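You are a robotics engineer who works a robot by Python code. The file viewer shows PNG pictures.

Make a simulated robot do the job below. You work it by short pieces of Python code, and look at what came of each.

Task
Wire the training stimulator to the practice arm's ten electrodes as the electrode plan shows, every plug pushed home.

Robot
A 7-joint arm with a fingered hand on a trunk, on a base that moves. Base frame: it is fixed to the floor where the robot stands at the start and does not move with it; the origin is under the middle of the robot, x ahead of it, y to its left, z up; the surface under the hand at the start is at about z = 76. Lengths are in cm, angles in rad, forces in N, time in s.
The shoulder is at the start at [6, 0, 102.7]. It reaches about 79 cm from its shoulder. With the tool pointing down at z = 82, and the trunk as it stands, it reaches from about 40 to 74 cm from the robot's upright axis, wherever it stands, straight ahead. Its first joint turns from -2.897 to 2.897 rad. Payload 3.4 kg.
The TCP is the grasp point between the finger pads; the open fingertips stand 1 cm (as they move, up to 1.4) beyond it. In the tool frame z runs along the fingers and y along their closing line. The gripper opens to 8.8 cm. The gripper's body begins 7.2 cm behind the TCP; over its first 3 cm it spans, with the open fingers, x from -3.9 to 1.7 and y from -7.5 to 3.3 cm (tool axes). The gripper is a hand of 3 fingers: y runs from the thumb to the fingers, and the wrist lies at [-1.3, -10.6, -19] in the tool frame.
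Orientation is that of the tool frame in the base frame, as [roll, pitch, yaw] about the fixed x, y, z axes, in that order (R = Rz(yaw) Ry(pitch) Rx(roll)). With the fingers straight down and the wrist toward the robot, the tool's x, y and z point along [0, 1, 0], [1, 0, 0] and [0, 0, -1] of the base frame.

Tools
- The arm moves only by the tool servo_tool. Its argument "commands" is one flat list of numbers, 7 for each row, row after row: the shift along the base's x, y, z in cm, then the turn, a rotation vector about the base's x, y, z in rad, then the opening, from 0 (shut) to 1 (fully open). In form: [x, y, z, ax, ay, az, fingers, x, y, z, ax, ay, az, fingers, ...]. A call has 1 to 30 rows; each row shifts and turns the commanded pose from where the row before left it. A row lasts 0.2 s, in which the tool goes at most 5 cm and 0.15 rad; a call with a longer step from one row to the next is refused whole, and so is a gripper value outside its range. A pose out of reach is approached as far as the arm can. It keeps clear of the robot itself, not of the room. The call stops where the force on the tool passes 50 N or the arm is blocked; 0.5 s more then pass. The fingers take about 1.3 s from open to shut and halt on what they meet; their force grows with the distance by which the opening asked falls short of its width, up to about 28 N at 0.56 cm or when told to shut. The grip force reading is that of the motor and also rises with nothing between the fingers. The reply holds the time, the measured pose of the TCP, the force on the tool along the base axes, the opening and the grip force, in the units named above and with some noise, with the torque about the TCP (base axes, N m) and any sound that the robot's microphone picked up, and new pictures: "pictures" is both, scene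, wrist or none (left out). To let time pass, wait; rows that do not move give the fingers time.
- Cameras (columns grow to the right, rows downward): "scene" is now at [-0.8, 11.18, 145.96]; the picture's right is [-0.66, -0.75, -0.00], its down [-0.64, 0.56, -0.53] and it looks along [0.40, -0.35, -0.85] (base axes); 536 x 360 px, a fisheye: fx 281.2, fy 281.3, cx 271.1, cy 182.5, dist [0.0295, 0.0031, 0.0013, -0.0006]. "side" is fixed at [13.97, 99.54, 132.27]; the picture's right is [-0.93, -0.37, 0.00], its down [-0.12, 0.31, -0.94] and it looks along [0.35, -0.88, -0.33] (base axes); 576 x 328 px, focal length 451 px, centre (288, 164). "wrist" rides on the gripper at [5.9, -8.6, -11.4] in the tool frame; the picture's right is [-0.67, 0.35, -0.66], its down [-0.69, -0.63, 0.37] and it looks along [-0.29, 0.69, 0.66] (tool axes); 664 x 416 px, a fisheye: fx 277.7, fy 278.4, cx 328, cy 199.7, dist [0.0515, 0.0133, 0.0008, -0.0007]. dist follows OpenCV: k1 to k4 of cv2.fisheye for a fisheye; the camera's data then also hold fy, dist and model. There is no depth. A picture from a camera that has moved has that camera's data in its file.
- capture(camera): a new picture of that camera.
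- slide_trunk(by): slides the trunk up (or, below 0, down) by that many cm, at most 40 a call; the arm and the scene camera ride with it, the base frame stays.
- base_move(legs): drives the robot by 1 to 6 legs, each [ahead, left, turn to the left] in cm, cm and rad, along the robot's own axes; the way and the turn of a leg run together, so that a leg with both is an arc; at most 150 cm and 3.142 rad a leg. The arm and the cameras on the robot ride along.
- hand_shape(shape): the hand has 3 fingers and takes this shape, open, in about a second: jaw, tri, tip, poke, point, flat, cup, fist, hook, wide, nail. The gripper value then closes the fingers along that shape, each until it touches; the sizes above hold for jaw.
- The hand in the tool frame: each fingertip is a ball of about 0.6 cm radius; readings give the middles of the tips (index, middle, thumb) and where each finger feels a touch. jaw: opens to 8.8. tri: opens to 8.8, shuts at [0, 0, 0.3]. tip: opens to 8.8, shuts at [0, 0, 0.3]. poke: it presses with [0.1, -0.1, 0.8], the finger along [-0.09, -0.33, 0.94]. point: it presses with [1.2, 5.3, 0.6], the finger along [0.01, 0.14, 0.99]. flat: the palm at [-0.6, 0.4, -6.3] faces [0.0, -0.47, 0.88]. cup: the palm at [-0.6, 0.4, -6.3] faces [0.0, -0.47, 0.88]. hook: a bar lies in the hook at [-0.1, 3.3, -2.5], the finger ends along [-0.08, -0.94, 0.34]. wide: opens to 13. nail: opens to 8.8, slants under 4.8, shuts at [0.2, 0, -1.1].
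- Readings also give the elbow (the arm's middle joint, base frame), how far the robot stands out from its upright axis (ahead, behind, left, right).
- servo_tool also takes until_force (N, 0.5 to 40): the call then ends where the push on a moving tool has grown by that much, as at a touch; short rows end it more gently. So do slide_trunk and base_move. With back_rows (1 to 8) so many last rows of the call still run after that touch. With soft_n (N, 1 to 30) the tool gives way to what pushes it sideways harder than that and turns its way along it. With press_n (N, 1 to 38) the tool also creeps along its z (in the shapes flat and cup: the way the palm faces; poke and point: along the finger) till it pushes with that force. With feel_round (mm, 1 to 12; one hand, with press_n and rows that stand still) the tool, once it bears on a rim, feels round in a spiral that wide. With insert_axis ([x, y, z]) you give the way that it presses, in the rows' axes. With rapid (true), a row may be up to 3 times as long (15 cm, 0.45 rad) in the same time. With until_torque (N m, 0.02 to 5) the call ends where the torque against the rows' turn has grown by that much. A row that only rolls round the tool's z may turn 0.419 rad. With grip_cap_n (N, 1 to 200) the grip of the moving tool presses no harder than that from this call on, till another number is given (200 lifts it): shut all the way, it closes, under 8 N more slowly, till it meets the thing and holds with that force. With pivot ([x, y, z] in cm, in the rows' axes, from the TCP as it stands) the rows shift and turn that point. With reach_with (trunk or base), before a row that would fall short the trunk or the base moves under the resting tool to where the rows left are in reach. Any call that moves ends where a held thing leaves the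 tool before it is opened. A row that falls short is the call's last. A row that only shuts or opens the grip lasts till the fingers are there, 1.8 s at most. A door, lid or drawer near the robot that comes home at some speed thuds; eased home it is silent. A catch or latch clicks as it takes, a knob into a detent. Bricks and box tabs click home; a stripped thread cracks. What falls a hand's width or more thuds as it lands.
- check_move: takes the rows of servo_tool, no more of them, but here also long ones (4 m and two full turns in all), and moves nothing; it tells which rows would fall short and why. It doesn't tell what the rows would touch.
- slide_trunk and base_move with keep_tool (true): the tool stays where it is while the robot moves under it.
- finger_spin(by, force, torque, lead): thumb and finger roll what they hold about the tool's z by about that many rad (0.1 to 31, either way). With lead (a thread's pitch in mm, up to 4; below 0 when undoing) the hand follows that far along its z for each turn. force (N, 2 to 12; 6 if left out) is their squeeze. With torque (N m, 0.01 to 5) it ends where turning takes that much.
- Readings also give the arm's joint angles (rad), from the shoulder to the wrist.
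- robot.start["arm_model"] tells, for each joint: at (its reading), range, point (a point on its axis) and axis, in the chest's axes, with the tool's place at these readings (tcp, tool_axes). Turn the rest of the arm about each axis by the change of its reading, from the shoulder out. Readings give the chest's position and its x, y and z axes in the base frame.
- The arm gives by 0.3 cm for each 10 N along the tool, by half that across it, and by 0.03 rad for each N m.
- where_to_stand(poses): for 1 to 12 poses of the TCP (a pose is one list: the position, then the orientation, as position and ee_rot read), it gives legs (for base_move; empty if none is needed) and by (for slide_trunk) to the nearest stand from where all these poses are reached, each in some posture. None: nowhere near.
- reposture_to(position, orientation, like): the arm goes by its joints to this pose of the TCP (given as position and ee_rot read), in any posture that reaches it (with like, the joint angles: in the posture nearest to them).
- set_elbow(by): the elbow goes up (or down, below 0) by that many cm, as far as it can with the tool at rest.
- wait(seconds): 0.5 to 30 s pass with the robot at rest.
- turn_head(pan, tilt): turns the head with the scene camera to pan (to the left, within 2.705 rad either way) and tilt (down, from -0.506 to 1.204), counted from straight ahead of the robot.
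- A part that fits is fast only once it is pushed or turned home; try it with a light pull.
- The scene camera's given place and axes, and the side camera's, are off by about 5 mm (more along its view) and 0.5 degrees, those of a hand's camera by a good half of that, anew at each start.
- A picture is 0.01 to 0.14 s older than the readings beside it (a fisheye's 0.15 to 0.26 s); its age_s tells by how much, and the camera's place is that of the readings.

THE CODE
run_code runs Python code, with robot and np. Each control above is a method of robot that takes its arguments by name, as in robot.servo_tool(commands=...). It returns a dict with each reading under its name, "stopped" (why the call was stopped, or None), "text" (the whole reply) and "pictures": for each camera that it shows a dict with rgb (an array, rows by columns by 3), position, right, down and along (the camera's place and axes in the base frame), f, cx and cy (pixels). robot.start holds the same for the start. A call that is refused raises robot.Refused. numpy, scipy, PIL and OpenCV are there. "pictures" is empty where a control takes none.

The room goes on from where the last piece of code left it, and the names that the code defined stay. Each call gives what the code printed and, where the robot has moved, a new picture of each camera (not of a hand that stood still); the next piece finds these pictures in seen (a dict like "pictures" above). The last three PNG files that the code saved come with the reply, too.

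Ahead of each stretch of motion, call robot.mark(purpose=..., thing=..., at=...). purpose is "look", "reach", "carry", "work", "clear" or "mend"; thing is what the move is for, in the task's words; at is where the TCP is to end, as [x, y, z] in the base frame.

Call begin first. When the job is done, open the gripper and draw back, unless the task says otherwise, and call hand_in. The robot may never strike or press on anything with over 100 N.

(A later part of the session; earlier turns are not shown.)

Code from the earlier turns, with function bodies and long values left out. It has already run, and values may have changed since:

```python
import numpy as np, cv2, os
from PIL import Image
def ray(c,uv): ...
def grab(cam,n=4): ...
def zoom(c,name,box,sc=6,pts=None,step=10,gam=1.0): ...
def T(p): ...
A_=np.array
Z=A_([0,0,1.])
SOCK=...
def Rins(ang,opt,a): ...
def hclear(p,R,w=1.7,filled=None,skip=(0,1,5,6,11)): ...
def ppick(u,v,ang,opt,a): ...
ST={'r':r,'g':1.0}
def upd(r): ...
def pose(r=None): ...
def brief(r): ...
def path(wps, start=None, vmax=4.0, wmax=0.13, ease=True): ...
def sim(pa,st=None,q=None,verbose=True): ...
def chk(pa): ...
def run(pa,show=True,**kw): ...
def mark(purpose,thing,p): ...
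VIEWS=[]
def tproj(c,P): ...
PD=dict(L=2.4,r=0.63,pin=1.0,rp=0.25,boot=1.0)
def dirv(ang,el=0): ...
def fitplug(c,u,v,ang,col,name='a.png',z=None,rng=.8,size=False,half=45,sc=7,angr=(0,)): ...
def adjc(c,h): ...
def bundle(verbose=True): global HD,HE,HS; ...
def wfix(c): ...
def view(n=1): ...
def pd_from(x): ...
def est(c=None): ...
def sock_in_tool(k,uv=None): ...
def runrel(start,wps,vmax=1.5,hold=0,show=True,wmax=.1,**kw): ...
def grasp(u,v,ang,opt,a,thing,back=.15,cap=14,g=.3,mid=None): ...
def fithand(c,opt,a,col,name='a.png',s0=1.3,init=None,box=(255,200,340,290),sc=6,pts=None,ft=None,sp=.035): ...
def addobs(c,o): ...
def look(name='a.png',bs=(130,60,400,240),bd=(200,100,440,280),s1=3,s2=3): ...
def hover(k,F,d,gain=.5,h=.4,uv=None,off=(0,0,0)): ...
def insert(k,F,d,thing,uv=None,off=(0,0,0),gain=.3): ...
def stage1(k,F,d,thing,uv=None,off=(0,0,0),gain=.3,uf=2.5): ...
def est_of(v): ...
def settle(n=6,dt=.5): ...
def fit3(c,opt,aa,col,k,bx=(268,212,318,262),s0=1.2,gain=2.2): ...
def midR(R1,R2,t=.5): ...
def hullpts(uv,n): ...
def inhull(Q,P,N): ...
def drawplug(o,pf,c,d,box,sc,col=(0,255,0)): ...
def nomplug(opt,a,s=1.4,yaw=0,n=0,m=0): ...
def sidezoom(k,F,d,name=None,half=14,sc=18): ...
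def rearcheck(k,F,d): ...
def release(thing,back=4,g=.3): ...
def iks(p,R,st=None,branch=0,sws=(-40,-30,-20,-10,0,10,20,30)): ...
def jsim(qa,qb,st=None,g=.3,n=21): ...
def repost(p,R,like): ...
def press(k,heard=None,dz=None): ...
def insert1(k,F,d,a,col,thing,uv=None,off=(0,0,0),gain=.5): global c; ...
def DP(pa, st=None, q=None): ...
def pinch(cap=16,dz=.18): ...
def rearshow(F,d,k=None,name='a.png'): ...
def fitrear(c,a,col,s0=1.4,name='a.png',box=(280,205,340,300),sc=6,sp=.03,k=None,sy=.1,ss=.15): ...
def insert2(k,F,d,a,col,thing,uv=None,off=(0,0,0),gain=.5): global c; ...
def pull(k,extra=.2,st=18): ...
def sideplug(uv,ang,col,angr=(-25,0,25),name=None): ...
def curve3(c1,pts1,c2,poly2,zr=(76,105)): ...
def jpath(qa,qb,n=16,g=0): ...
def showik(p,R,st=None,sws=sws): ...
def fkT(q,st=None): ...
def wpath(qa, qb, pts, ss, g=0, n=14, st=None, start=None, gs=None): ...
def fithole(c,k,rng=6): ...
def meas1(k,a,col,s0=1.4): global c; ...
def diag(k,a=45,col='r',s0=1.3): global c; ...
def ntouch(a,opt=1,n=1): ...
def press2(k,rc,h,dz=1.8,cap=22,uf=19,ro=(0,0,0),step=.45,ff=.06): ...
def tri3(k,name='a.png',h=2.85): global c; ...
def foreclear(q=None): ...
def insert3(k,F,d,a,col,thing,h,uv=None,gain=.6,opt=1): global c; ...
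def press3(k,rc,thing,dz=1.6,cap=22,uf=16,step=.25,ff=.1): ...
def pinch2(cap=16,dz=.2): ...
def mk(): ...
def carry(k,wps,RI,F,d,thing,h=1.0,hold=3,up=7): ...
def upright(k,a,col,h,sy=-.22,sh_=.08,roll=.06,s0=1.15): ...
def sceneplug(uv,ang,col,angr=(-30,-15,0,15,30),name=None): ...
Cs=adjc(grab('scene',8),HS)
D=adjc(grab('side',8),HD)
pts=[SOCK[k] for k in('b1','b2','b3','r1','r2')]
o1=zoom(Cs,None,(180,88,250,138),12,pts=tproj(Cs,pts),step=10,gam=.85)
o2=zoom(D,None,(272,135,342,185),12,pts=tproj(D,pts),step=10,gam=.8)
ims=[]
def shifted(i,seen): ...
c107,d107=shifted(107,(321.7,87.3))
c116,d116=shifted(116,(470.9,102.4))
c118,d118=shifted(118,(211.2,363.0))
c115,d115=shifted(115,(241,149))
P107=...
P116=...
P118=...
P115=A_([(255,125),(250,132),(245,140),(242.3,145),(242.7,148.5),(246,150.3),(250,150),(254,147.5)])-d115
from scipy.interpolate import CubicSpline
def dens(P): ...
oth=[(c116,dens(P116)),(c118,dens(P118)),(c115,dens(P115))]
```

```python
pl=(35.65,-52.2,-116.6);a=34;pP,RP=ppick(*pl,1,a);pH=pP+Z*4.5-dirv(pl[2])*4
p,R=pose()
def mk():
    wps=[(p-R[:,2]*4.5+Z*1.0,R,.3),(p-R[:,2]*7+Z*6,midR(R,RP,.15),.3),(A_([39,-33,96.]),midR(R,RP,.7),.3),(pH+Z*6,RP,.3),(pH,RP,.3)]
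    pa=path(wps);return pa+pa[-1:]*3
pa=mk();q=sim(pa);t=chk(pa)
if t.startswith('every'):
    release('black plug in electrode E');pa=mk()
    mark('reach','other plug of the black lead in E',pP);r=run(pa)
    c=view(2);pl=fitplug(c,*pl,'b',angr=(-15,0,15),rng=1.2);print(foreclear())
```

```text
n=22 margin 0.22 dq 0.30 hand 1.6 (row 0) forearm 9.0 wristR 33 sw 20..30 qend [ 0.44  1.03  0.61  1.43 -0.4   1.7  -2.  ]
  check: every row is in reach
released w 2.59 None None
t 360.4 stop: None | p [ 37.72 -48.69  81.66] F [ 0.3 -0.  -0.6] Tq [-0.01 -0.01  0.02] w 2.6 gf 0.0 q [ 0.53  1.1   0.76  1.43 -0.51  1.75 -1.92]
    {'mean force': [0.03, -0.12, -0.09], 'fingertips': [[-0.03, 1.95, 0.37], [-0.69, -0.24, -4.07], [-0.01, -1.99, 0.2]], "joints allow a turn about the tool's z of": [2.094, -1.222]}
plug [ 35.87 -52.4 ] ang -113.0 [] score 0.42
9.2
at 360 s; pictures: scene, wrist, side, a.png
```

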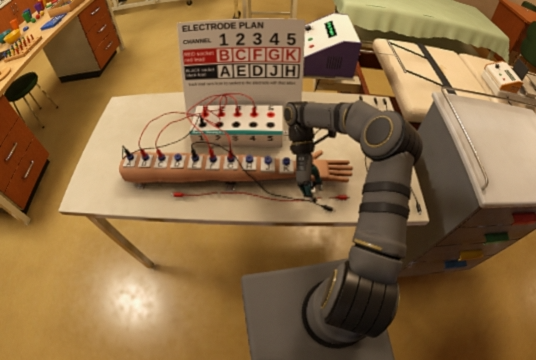

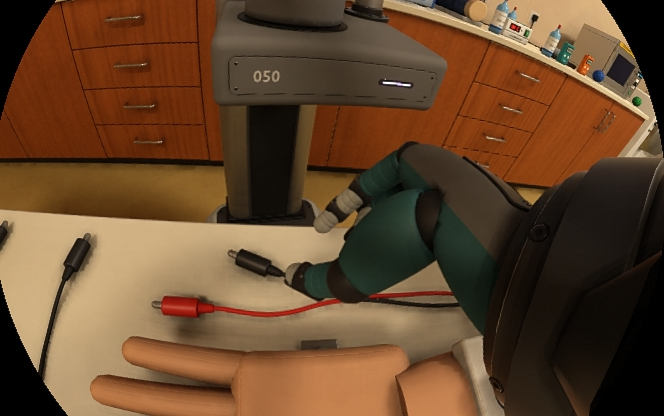

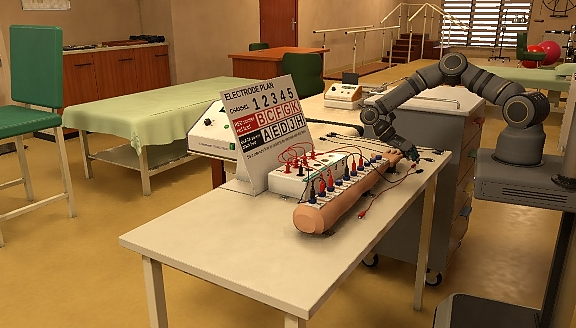

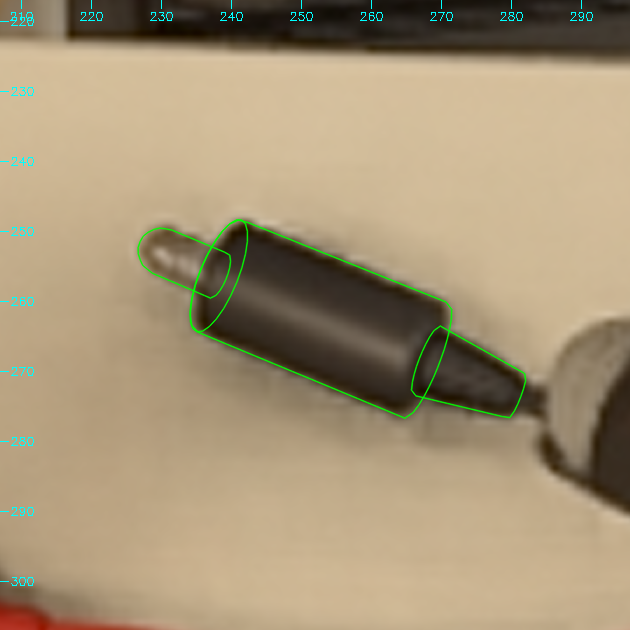

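```python
print(hclear(*ppick(*pl,1,34),w=1.95))
r=grasp(*pl,1,34,'other plug of the black lead in E',back=.35)
r=pinch2();ntouch(34)
c=view(2);F,d=fithand(c,1,34,'b',s0=1.5,name='a.png',box=(235,195,355,285))
```

```text
(np.float64(0.8), 13)
t 363.6 stop: stopped in row 5: the force on the tool changed by as much as was asked; the commanded pose now lies on the row's line, as far along as the tool got | p [ 36.   -51.82  77.17] F [0.4 0.2 0.2] Tq [0.   0.03 0.  ] w 2.61 gf 0.1 q [ 0.59  1.15  0.72  1.52 -0.62  1.64 -1.99]
    {'fingertips': [[-0.03, 1.95, 0.37], [-0.69, -0.24, -4.07], [-0.01, -1.99, 0.2]], "joints allow a turn about the tool's z of": [1.92, -1.396], 'stopped in row 5': "the force on the tool changed by as much as was asked; the commanded pose now lies on the row's line, as far along as the tool got"}
t 365.4 stop: None | p [ 36.14 -51.79  76.97] F [-0.8 -0.3  0. ] Tq [ 0.01 -0.03  0.02] w 1.11 gf 7.8 q [ 0.58  1.15  0.72  1.52 -0.62  1.64 -1.99]
    {'mean force': [0.5, 0.04, 0.83], 'fingertips': [[0.08, 0.92, 0.23], [-0.74, -0.32, -4.49], [0.06, -1.2, 0.13]], 'touch': [[0.0, 0.55, 0.29], None, [0.04, -0.68, 0.26]], "joints allow a turn about the tool's z of": [1.92, -1.396]}
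touch offsets [-0.09, -0.12] tip distance 2.12
inhand pitch 34.1 yaw -3.8 s 1.63 n -0.17 m -0.04 tip [ 2.11 -0.32  1.76] score 63
at 365 s; pictures: scene, wrist, side, a.png
```

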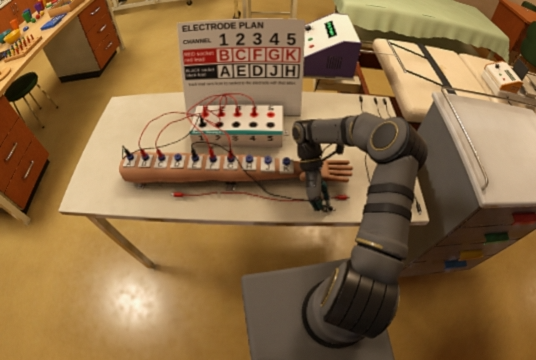

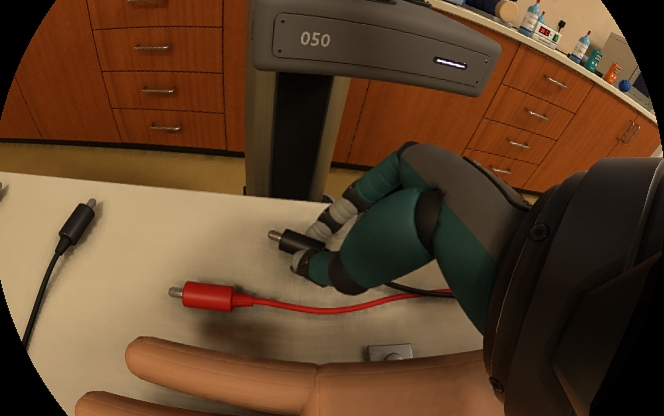

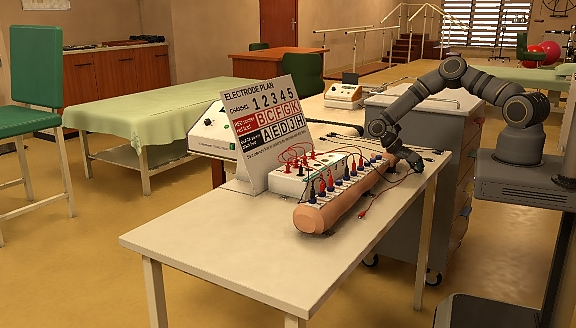

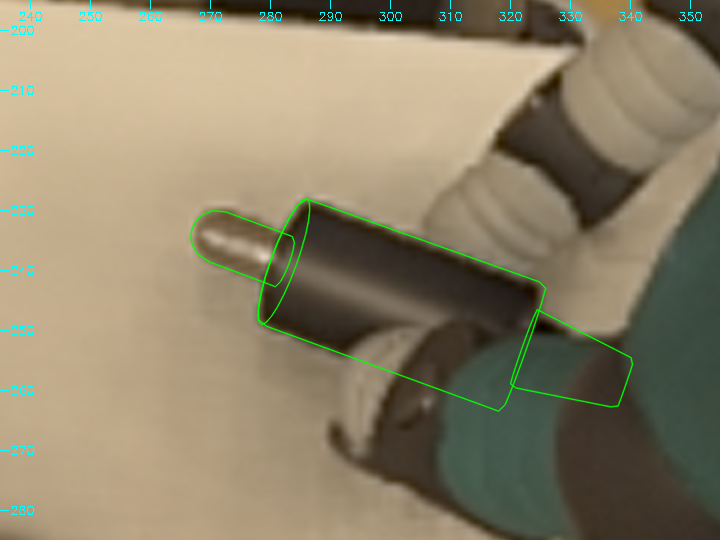

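```python
Fn,dn=nomplug(1,34,1.6);p,R=pose()
for h in (20,30):
    RI=Rins(h,1,34);pI=SOCK['b2']+A_([.6,-2.7,1.2])-RI@(Fn+dn*PD['pin']);print(h,hclear(pI-Z*1,RI),hclear(pI+A_([.2,4.9,-1]),RI),hclear(pI+A_([-.6,2.7,-2.2]),RI))
    wps=[(p+Z*.3,R,0),(p+A_([0,1,8]),midR(R,RI,.05),0),(A_([41,-36,103.]),midR(R,RI,.4),0),(A_([48,-14,110.]),midR(R,RI,.85),0),(A_([55,-2,105.]),RI,0),(A_([61,-12,99.]),RI,0),(pI+Z*7,RI,0),(pI,RI,0)]
    pa=path(wps);q=sim(pa);t=chk(pa);print(DP(pa))
```

```text
20 (np.float64(3.2), 0) (np.float64(1.3), 5) (np.float64(2.0), 0)
  n=27 margin 0.35 dq 0.19 hand 2.9 (row 0) forearm 7.4 wristR 41 sw 28..62 qend [ 0.55  1.32  1.13  1.36 -0.15  0.23 -2.34]
  check: every row is in reach
(np.float64(0.37), array([ 0.52,  1.27,  1.06,  1.36,  0.13,  0.23, -2.56]))
30 (np.float64(3.2), 0) (np.float64(1.4), 5) (np.float64(2.0), 0)
  n=28 margin 0.33 dq 0.16 hand 2.8 (row 0) forearm 7.3 wristR 42 sw 28..60 qend [ 0.51  1.34  1.09  1.2   0.08  0.5  -2.63]
  check: every row is in reach
(np.float64(0.34), array([ 0.51,  1.34,  1.09,  1.2 ,  0.08,  0.5 , -2.63]))
at 365 s; pictures: scene, wrist, side
```

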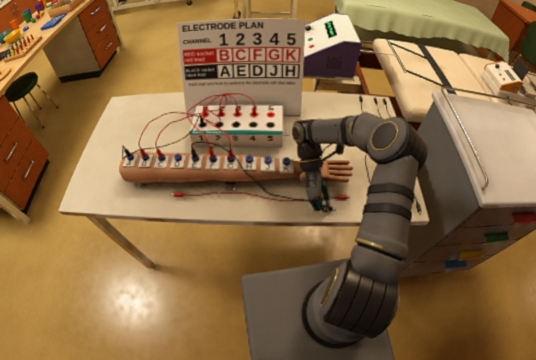

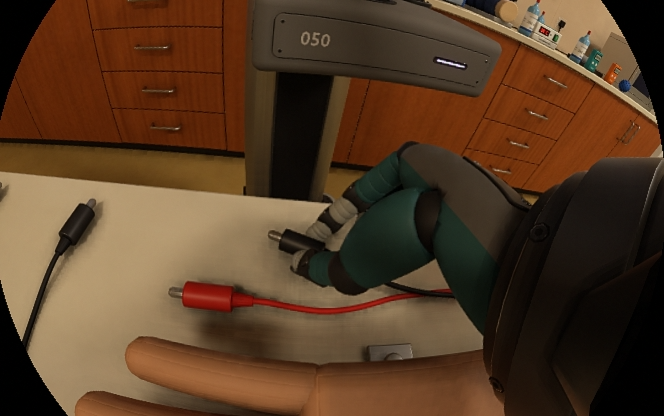

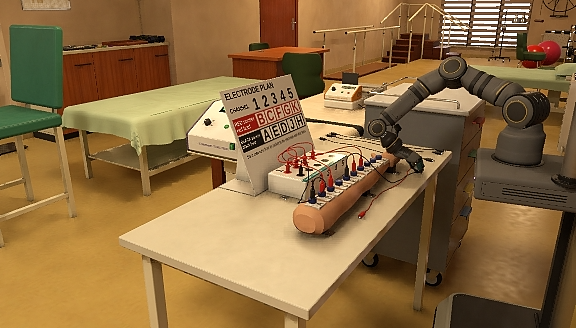

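```python
h=22;RI=Rins(h,1,34);pI=SOCK['b2']+A_([.6,-2.7,1.2])-RI@(Fn+dn*PD['pin'])
wps=[(p+Z*.3,R,0),(p+A_([0,1,8]),midR(R,RI,.05),0),(A_([41,-36,103.]),midR(R,RI,.4),0),(A_([48,-14,110.]),midR(R,RI,.85),0),(A_([55,-2,105.]),RI,0),(A_([61,-12,99.]),RI,0),(pI+Z*7,RI,0),(pI,RI,0)]
pa=path(wps);pa+=pa[-1:]*3
mark('carry','black plug to black socket 2',SOCK['b2']-RI@Fn);r=run(pa);settle();F,d,uv=meas1('b2',34,'b',1.6)
look(bs=(160,80,330,200),bd=(260,125,400,210),s1=5,s2=6)
```

```text
t 371.9 stop: None | p [ 62.67 -21.54  86.68] F [-0.   0.6  0.2] Tq [ 0.03 -0.01  0.01] w 1.05 gf 7.7 q [ 0.58  1.38  1.21  1.35 -0.36  0.29 -2.22]
    {'mean force': [0.06, 0.29, -0.27], 'fingertips': [[0.16, 0.8, 0.33], [-0.7, -0.2, -5.0], [0.12, -1.18, 0.16]], 'touch': [[0.13, 0.47, 0.24], None, [0.15, -0.79, 0.13]], "joints allow a turn about the tool's z of": [6.283, -5.585]}
settled after 1 [0.16 0.8  0.33] [ 0.12 -1.18  0.16]
socket (array([-1.2,  1.7]), np.float64(0.51))
inhand pitch 33.3 yaw -1.2 s 1.55 n -0.20 m -0.03 tip [ 2.12 -0.24  1.78] score 58
sock px pred [270.7 197.5] seen [270.3 199.7] shift [ 0.13 -0.06  0.03]
tip-socket [ 0.51 -2.76  1.3 ] lean deg 1.6
at 372 s; pictures: scene, wrist, side, b.png, a.png
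```

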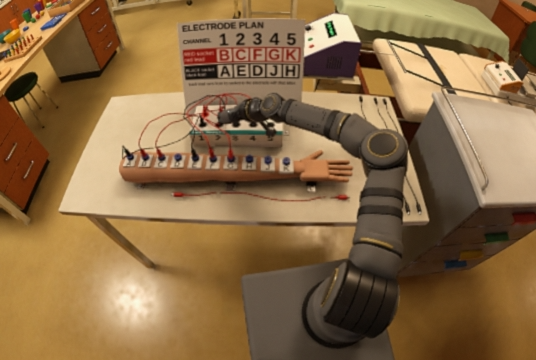

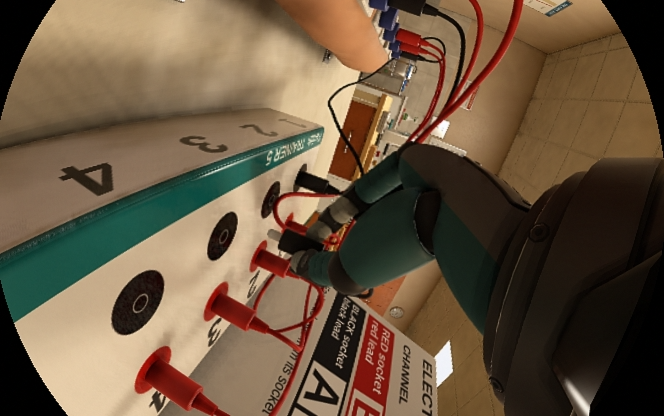

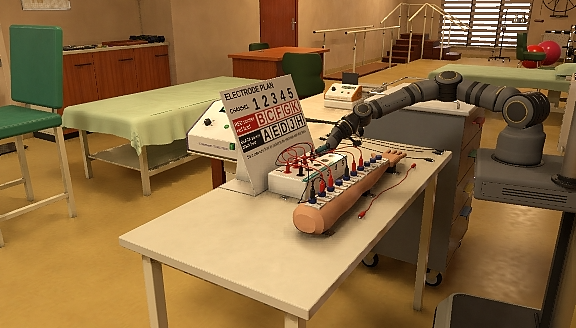

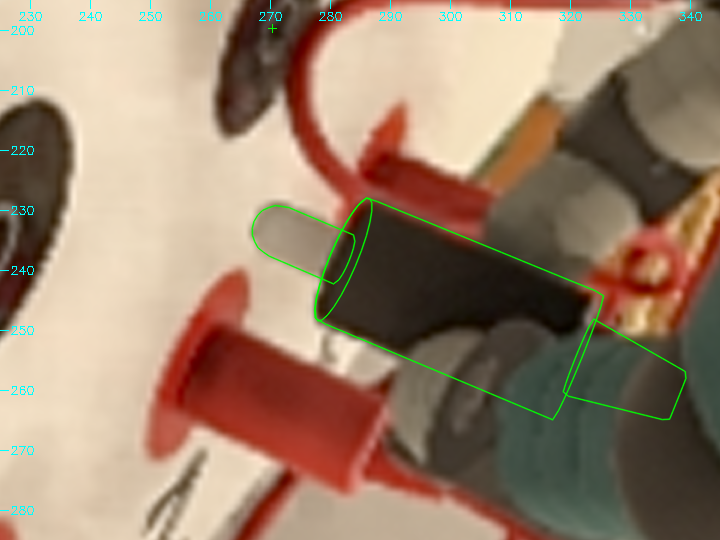

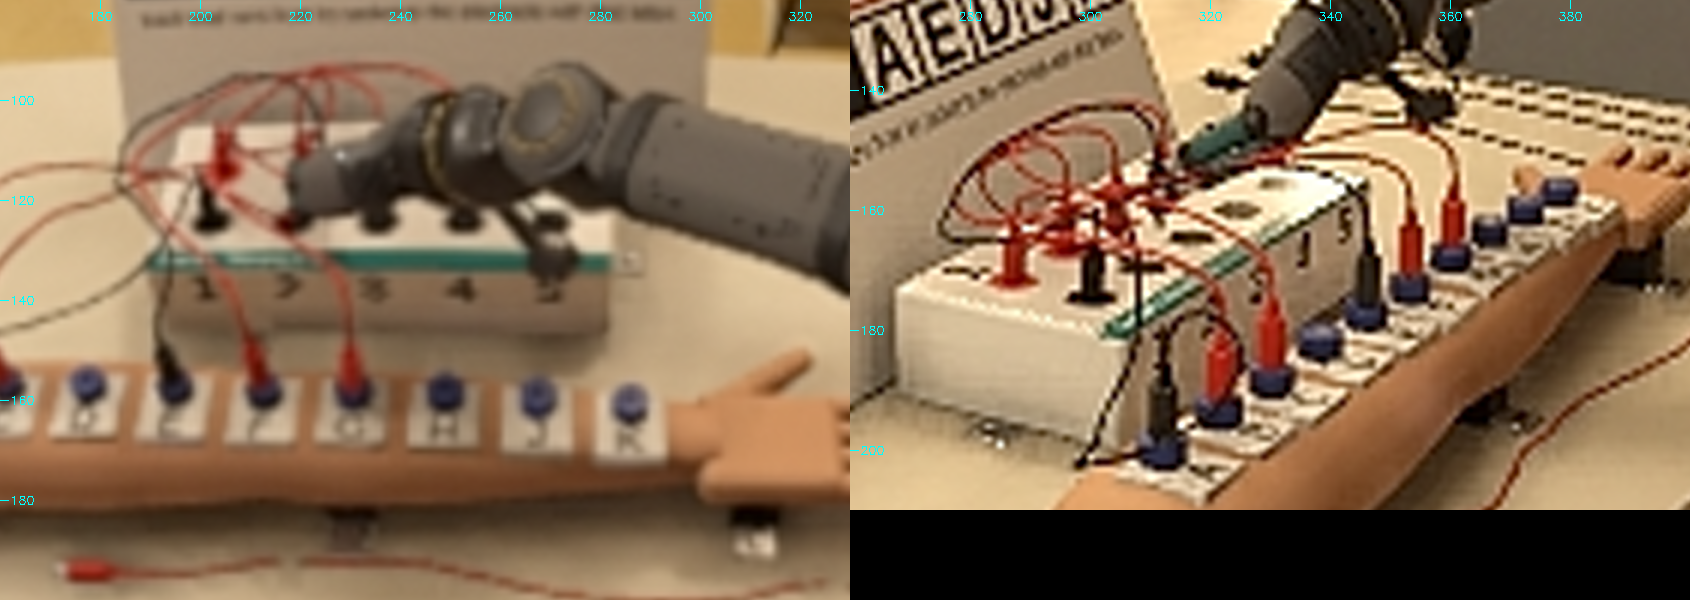

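```python
S,p,R=sock_in_tool('b2',uv);tipv=R@(F+d*PD['pin']);tg=lambda x,y,z:S+A_([x,y,z])-tipv
mark('work','red loop over black socket 2',tg(.7,2.3,.27))
r=runrel((p,R),[(tg(.8,-1.7,.3),R,0),(tg(.7,2.3,.27),R,0)],vmax=.5,hold=2,until_force=3.5)
c=view(2);Image.fromarray(zoom(c,None,(215,160,375,300),5,gam=.7,pts=tproj(c,[SOCK['b2']]))).save('a.png');print((est(VIEWS[-1])[0]+tipv-S).round(2))
```

```text
sock px pred [270.7 197.5] seen [270.3 199.7] shift [ 0.13 -0.06  0.03]
t 375.4 stop: None | p [ 62.76 -16.47  85.52] F [ 0.5 -0.1 -0.4] Tq [-0.01 -0.02 -0.02] w 0.95 gf 7.1 q [ 0.4   1.41  1.17  1.21 -0.37  0.26 -2.17]
    {'mean force': [-0.32, 0.23, -0.2], 'fingertips': [[0.09, 0.88, 0.42], [-0.7, -0.2, -5.0], [0.12, -1.18, 0.16]], 'touch': [[0.08, 0.45, 0.29], None, [0.16, -0.81, 0.24]], "joints allow a turn about the tool's z of": [6.283, -2.443]}
[0.69 2.39 0.19]
at 375 s; pictures: scene, wrist, side, a.png
```

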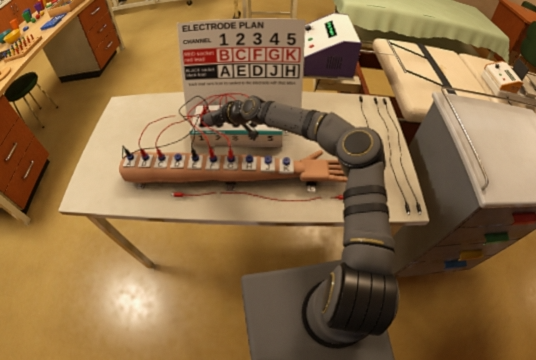

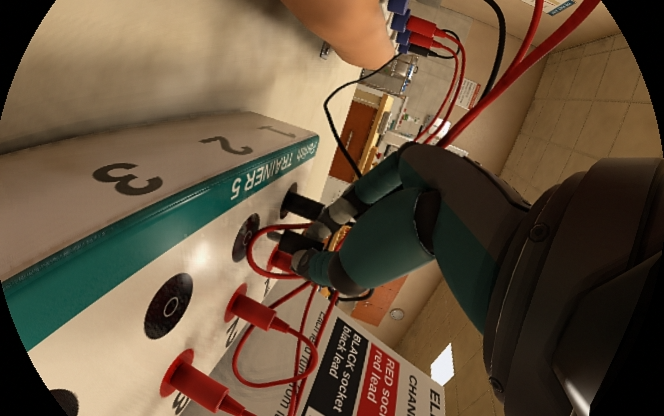

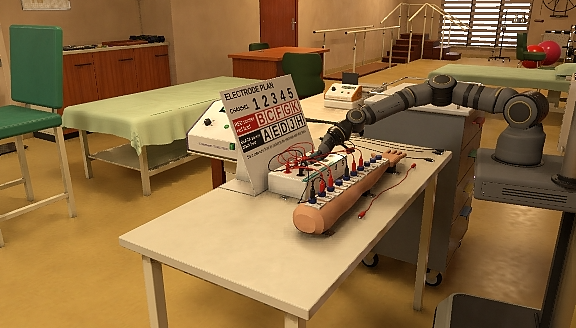

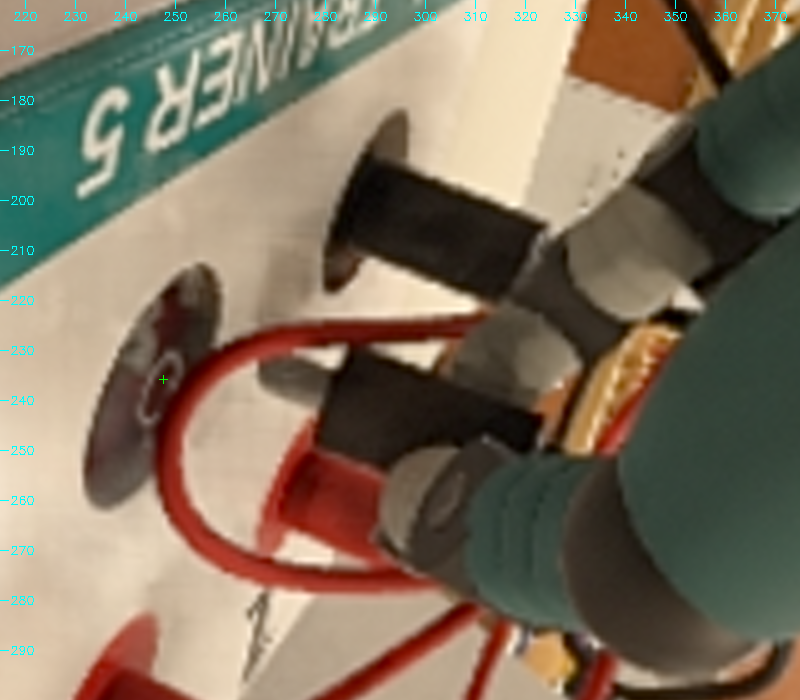

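```python
p,R=est(VIEWS[-1]);mark('carry','black plug to black socket 2',tg(0,0,-.95))
r=runrel((p,R),[(tg(0.1,0.6,.5),R,0),(tg(0,0,.6),R,0)],vmax=.6,hold=2,until_force=3.5)
F,d,uv=meas1('b2',34,'b',1.55)
Image.fromarray(zoom(c,None,(215,160,375,300),5,gam=.7,pts=[uv])).save('a.png')
```

```text
t 377.0 stop: None | p [ 62.18 -18.85  85.84] F [-0.9 -0.1  0.3] Tq [-0.    0.02 -0.01] w 0.95 gf 7.2 q [ 0.5   1.39  1.18  1.32 -0.37  0.24 -2.18]
    {'mean force': [-0.45, -0.29, 0.26], 'fingertips': [[0.09, 0.88, 0.42], [-0.7, -0.2, -5.0], [0.12, -1.18, 0.16]], 'touch': [[0.12, 0.5, 0.25], None, [0.08, -0.71, 0.18]], "joints allow a turn about the tool's z of": [6.283, -5.585]}
socket (array([-1.7,  1.8]), np.float64(0.39))
inhand pitch 34.0 yaw -3.1 s 1.56 n -0.19 m -0.05 tip [ 2.07 -0.3   1.85] score 53
sock px pred [259.4 225. ] seen [257.5 227.9] shift [ 0.16 -0.12 -0.03]
tip-socket [0.11 0.05 0.62] lean deg 3.3
at 377 s; pictures: scene, wrist, side, b.png, a.png
```

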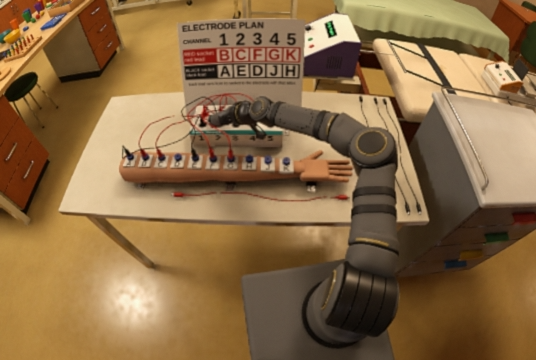

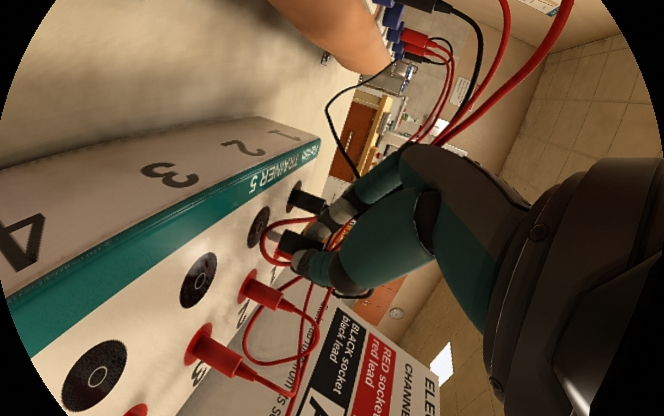

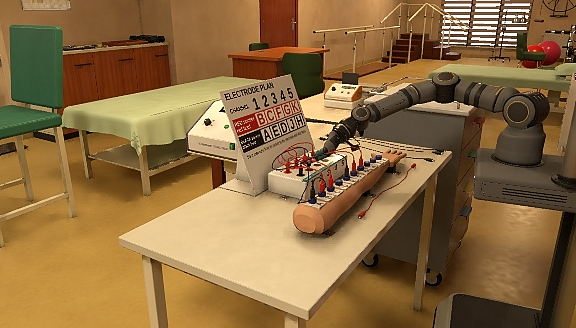

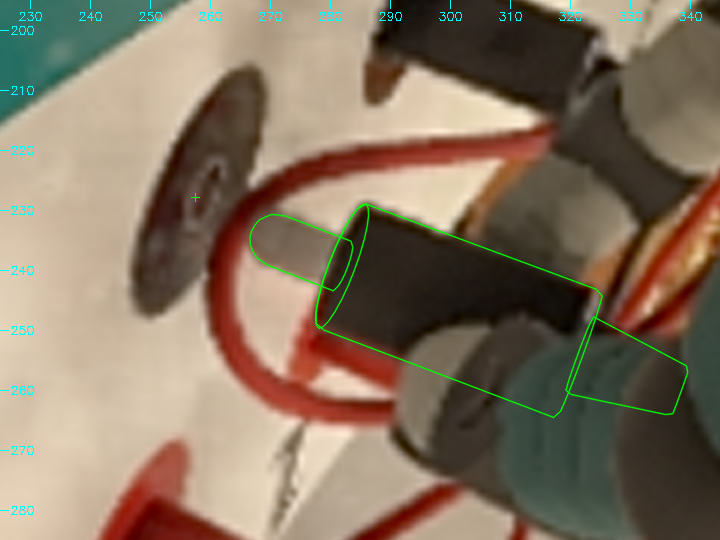

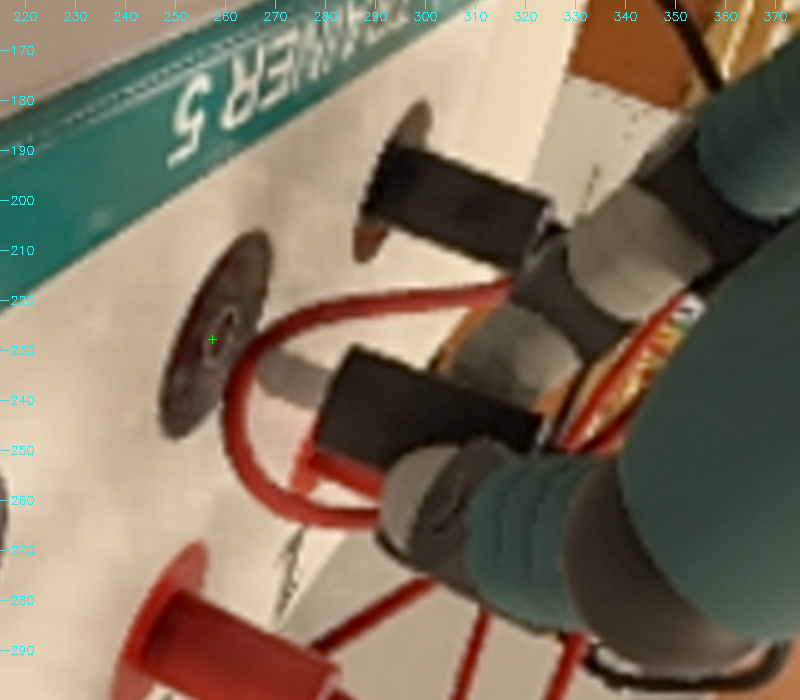

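```python
uv=A_([259.0,226.9])
dep=stage1('b2',F,d,'black plug into black socket 2',uv=uv,gain=.6)
F2,d2,S=diag('b2',34,'b',1.5);Image.fromarray(zoom(c,None,(235,190,355,285),7,gam=.6)).save('a.png')
```

```text
sock px pred [259.4 225. ] seen [259.  226.9] shift [ 0.09 -0.06  0.02]
tip-socket [ 0.18 -0.02  0.57] lean deg 3.3
stage1 depth 0.31 F [ 1.1 -0.2 -0.8] None stopped xy err [-0.08  0.08] tip shift [[0.02, -0.07, -0.11], [-0.16, 0.08, -0.01]]
inhand pitch 32.8 yaw -6.7 s 1.64 n -0.21 m -0.03 tip [ 2.08 -0.45  1.8 ] score 42
sock px pred [272.  234.7] seen [270.3 237.7] shift [ 0.16 -0.12 -0.02]
dir world [ 0.008 -0.084 -0.996] front [-0.11  0.03  0.68] tip [-0.11 -0.05 -0.26]
pinch mid - S [-0.32  0.09  2.32] index [-0.66  0.99  2.24] thumb [ 0.01 -0.81  2.39]
at 379 s; pictures: scene, wrist, side, b.png, a.png
```

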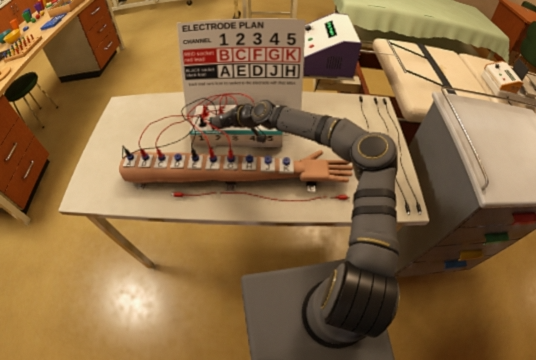

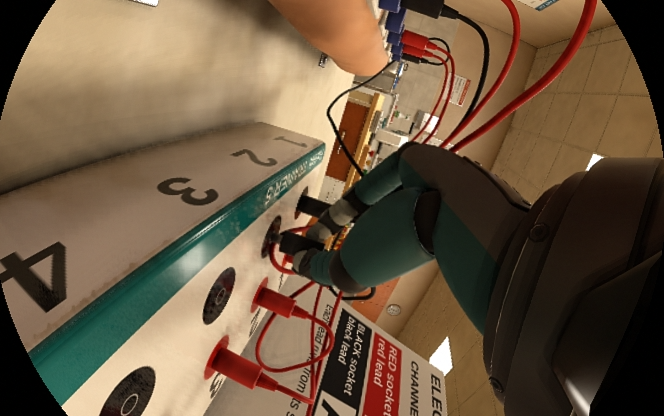

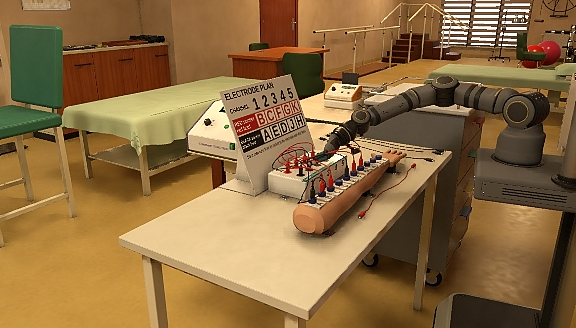

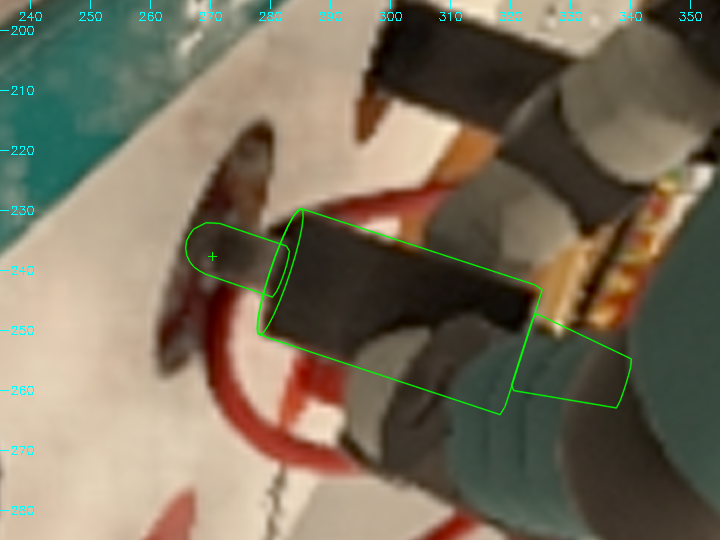

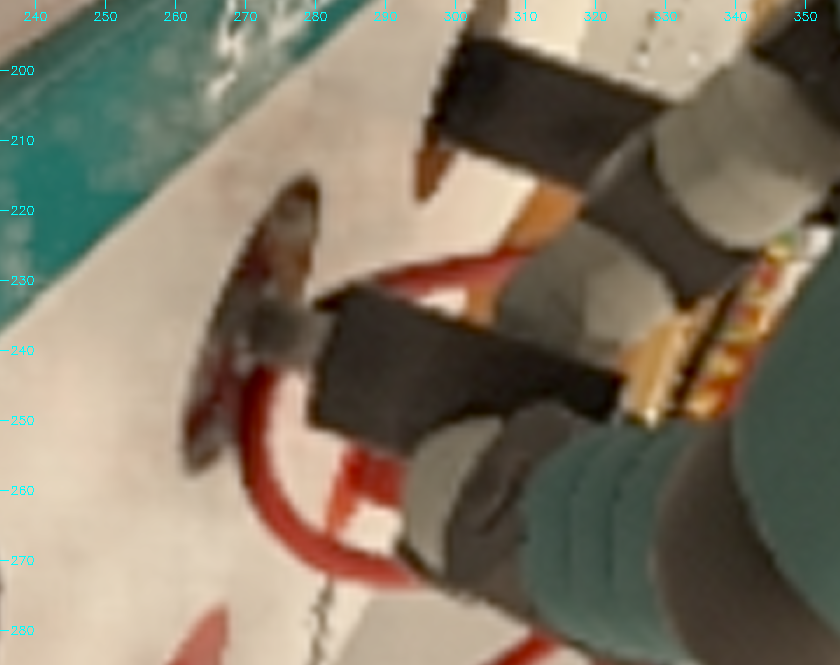

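```python
rc=A_([.008,-.084,0])*1.7-dirv(112)*.08
ok=press3('b2',rc,'black plug into black socket 2',dz=1.55,cap=22,uf=16,ff=.1);brief(ST['r'])
if not ok:diag('b2',34,'b',1.4)
c=view(2);Image.fromarray(zoom(c,None,(235,190,355,285),7,gam=.6)).save('a.png')
```

```text
press depth 1.04 F [-2.   2.3 13.3] heard None gf 22.2  [[0.07, 0.93, 0.3], [-0.23, -0.88, 0.2]]
t 380.6 stop: None | p [ 61.76 -19.17  84.37] F [-2.   2.3 13.3] Tq [ 0.1  -0.04  0.  ] w 0.71 gf 22.2 q [ 0.53  1.48  1.22  1.31 -0.38  0.25 -2.24]
    {'fingertips': [[0.07, 0.93, 0.3], [-0.7, -0.2, -5.0], [-0.23, -0.88, 0.2]], 'touch': [[-0.01, 0.63, 0.26], None, [-0.06, -0.62, 0.22]], "joints allow a turn about the tool's z of": [0.873, -5.585]}
inhand pitch 31.9 yaw -7.6 s 1.94 n -0.16 m -0.04 tip [ 2.26 -0.37  1.9 ] score 41
sock px pred [285.2 238.4] seen [281.9 240.3] shift [ 0.13 -0.12 -0.13]
dir world [ 0.004 -0.098 -0.995] front [-0.23 -0.18 -0.15] tip [-0.22 -0.27 -1.1 ]
pinch mid - S [-0.39 -0.04  1.78] index [-0.77  0.79  1.66] thumb [-0.01 -0.87  1.89]
at 381 s; pictures: scene, wrist, side, b.png, a.png
```

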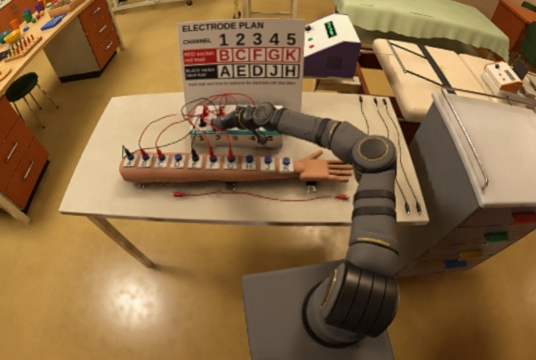

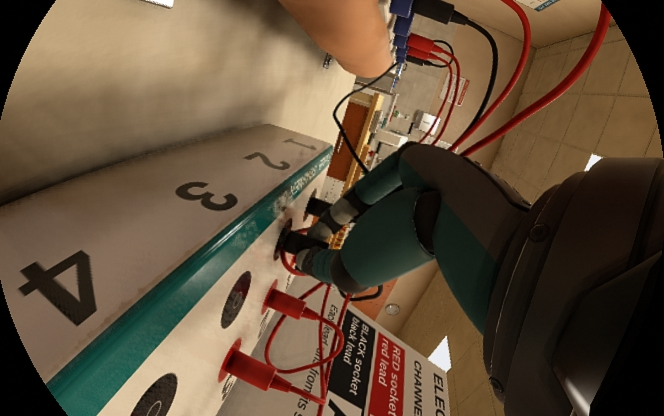

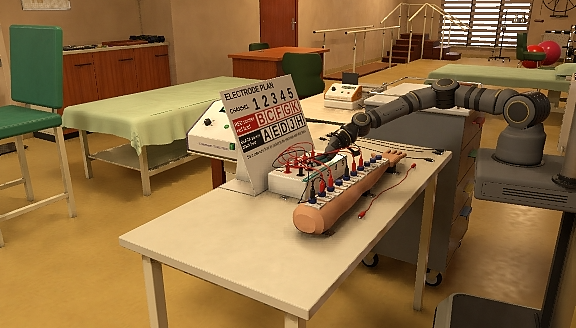

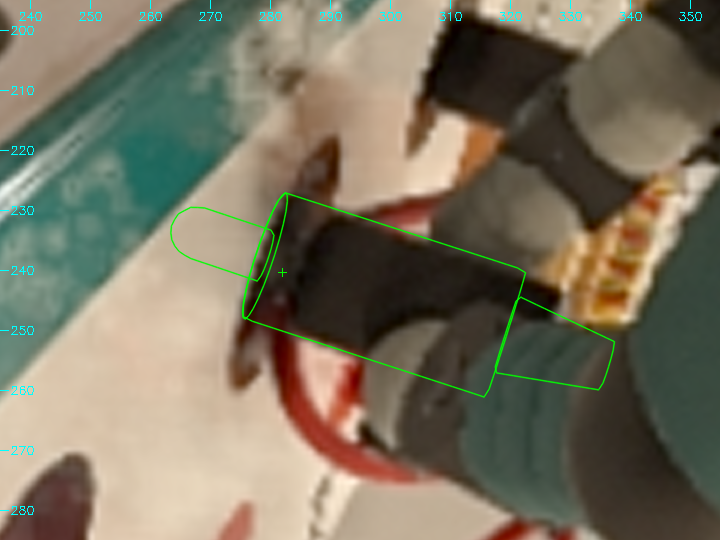

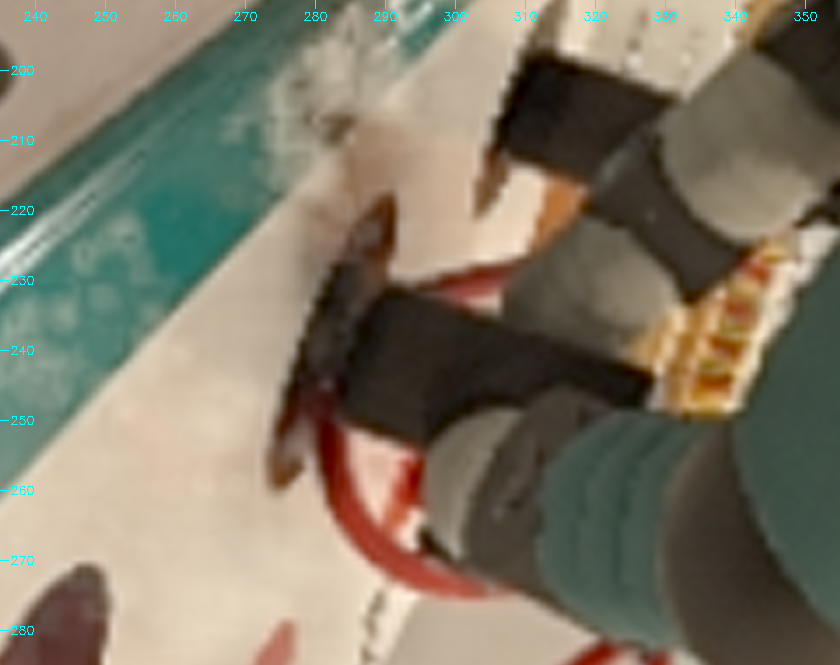

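```python
p,R=pose();mark('mend','red loop caught under the black plug',p+Z*1.9)
r=upd(robot.servo_tool(commands=[0,0,.45,0,0,0,0]*5+[0,0,0,0,0,0,0]*2,until_force=26));brief(r)
settle();F,d,uv=meas1('b2',34,'b',1.5);Image.fromarray(zoom(c,None,(215,160,375,300),5,gam=.7,pts=[uv])).save('a.png')
```

```text
t 382.6 stop: None | p [ 62.02 -19.13  85.74] F [0.4 0.9 0.1] Tq [-0.02  0.02 -0.02] w 0.77 gf 9.7 q [ 0.53  1.43  1.22  1.32 -0.38  0.26 -2.2 ]
    {'mean force': [0.06, 0.2, -0.4], 'fingertips': [[0.17, 0.82, 0.32], [-0.7, -0.2, -5.0], [0.03, -1.14, 0.19]], 'touch': [[0.16, 0.48, 0.27], None, [-0.07, -0.81, 0.23]], "joints allow a turn about the tool's z of": [6.283, -5.585]}
settled after 1 [0.17 0.82 0.32] [ 0.03 -1.14  0.19]
socket (array([-0.9,  3.8]), np.float64(0.4))
inhand pitch 34.4 yaw -1.1 s 1.50 n -0.24 m -0.04 tip [ 1.98 -0.21  1.84] score 55
sock px pred [262.2 225.9] seen [261.2 227.7] shift [ 0.1  -0.07 -0.01]
tip-socket [ 0.07 -0.13  0.58] lean deg 1.0
at 383 s; pictures: scene, wrist, side, b.png, a.png
```

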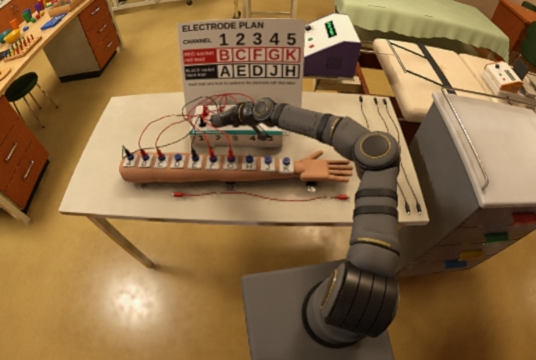

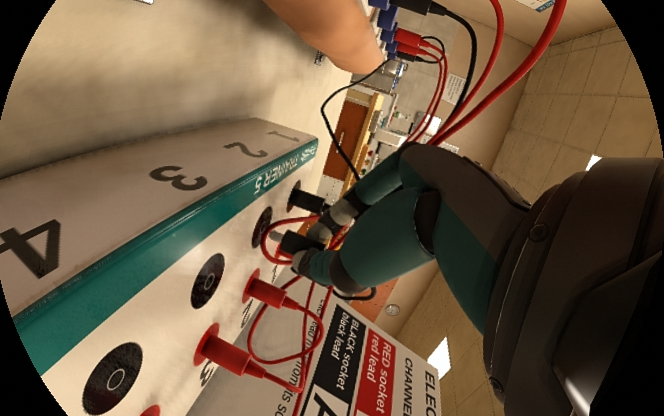

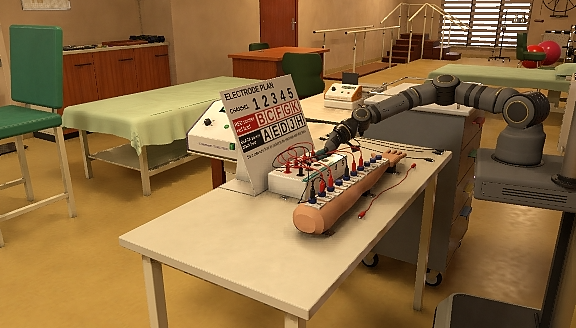

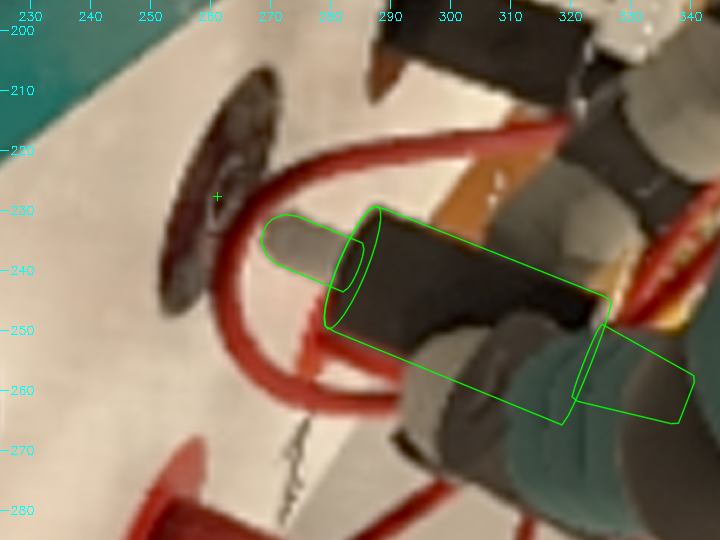

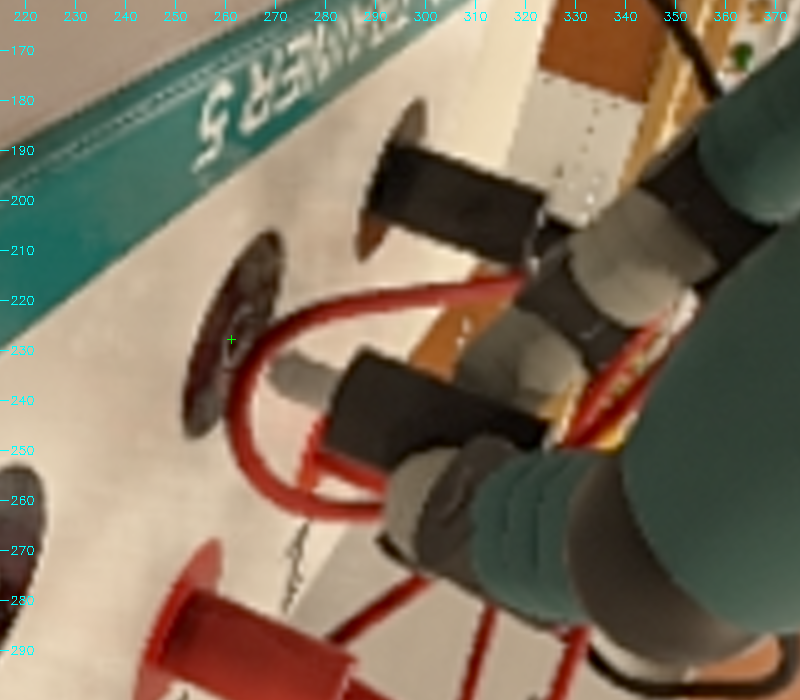

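```python
uv=A_([262.0,227.3]);S,p,R=sock_in_tool('b2',uv);tipv=R@(F+d*PD['pin']);tg=lambda x,y,z:S+A_([x,y,z])-tipv
mark('mend','red loop over black socket 2',tg(0,0,.25))
r=runrel((p,R),[(tg(.3,-1.7,.7),R,0),(tg(2.4,-1.5,.5),R,0),(tg(2.8,.1,.25),R,0),(tg(1.4,.35,.25),R,0),(tg(0,.05,.25),R,0)],vmax=.55,hold=2,until_force=3.5)
F,d,uv=meas1('b2',34,'b',1.5);Image.fromarray(zoom(c,None,(215,160,375,300),5,gam=.7,pts=[uv])).save('a.png')
```

```text
sock px pred [262.2 225.9] seen [262.  227.3] shift [ 0.07 -0.04  0.02]
t 387.6 stop: None | p [ 62.   -19.08  85.66] F [-0.4 -1.2 -0.1] Tq [ 0.01  0.02 -0.01] w 0.83 gf 9.8 q [ 0.53  1.44  1.22  1.32 -0.39  0.25 -2.2 ]
    {'mean force': [0.02, -0.21, -0.42], 'fingertips': [[0.17, 0.82, 0.32], [-0.7, -0.2, -5.0], [0.03, -1.14, 0.19]], 'touch': [[0.07, 0.52, 0.26], None, [-0.05, -0.67, 0.16]], "joints allow a turn about the tool's z of": [6.283, -5.585]}
socket (array([-3.1,  3.2]), np.float64(0.48))
inhand pitch 33.8 yaw -2.4 s 1.50 n -0.19 m -0.02 tip [ 2.03 -0.26  1.77] score 51
sock px pred [265.3 227.9] seen [264.2 231. ] shift [ 0.16 -0.11  0.01]
tip-socket [-0.05 -0.1   0.32] lean deg 0.6
at 388 s; pictures: scene, wrist, side, b.png, a.png
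```

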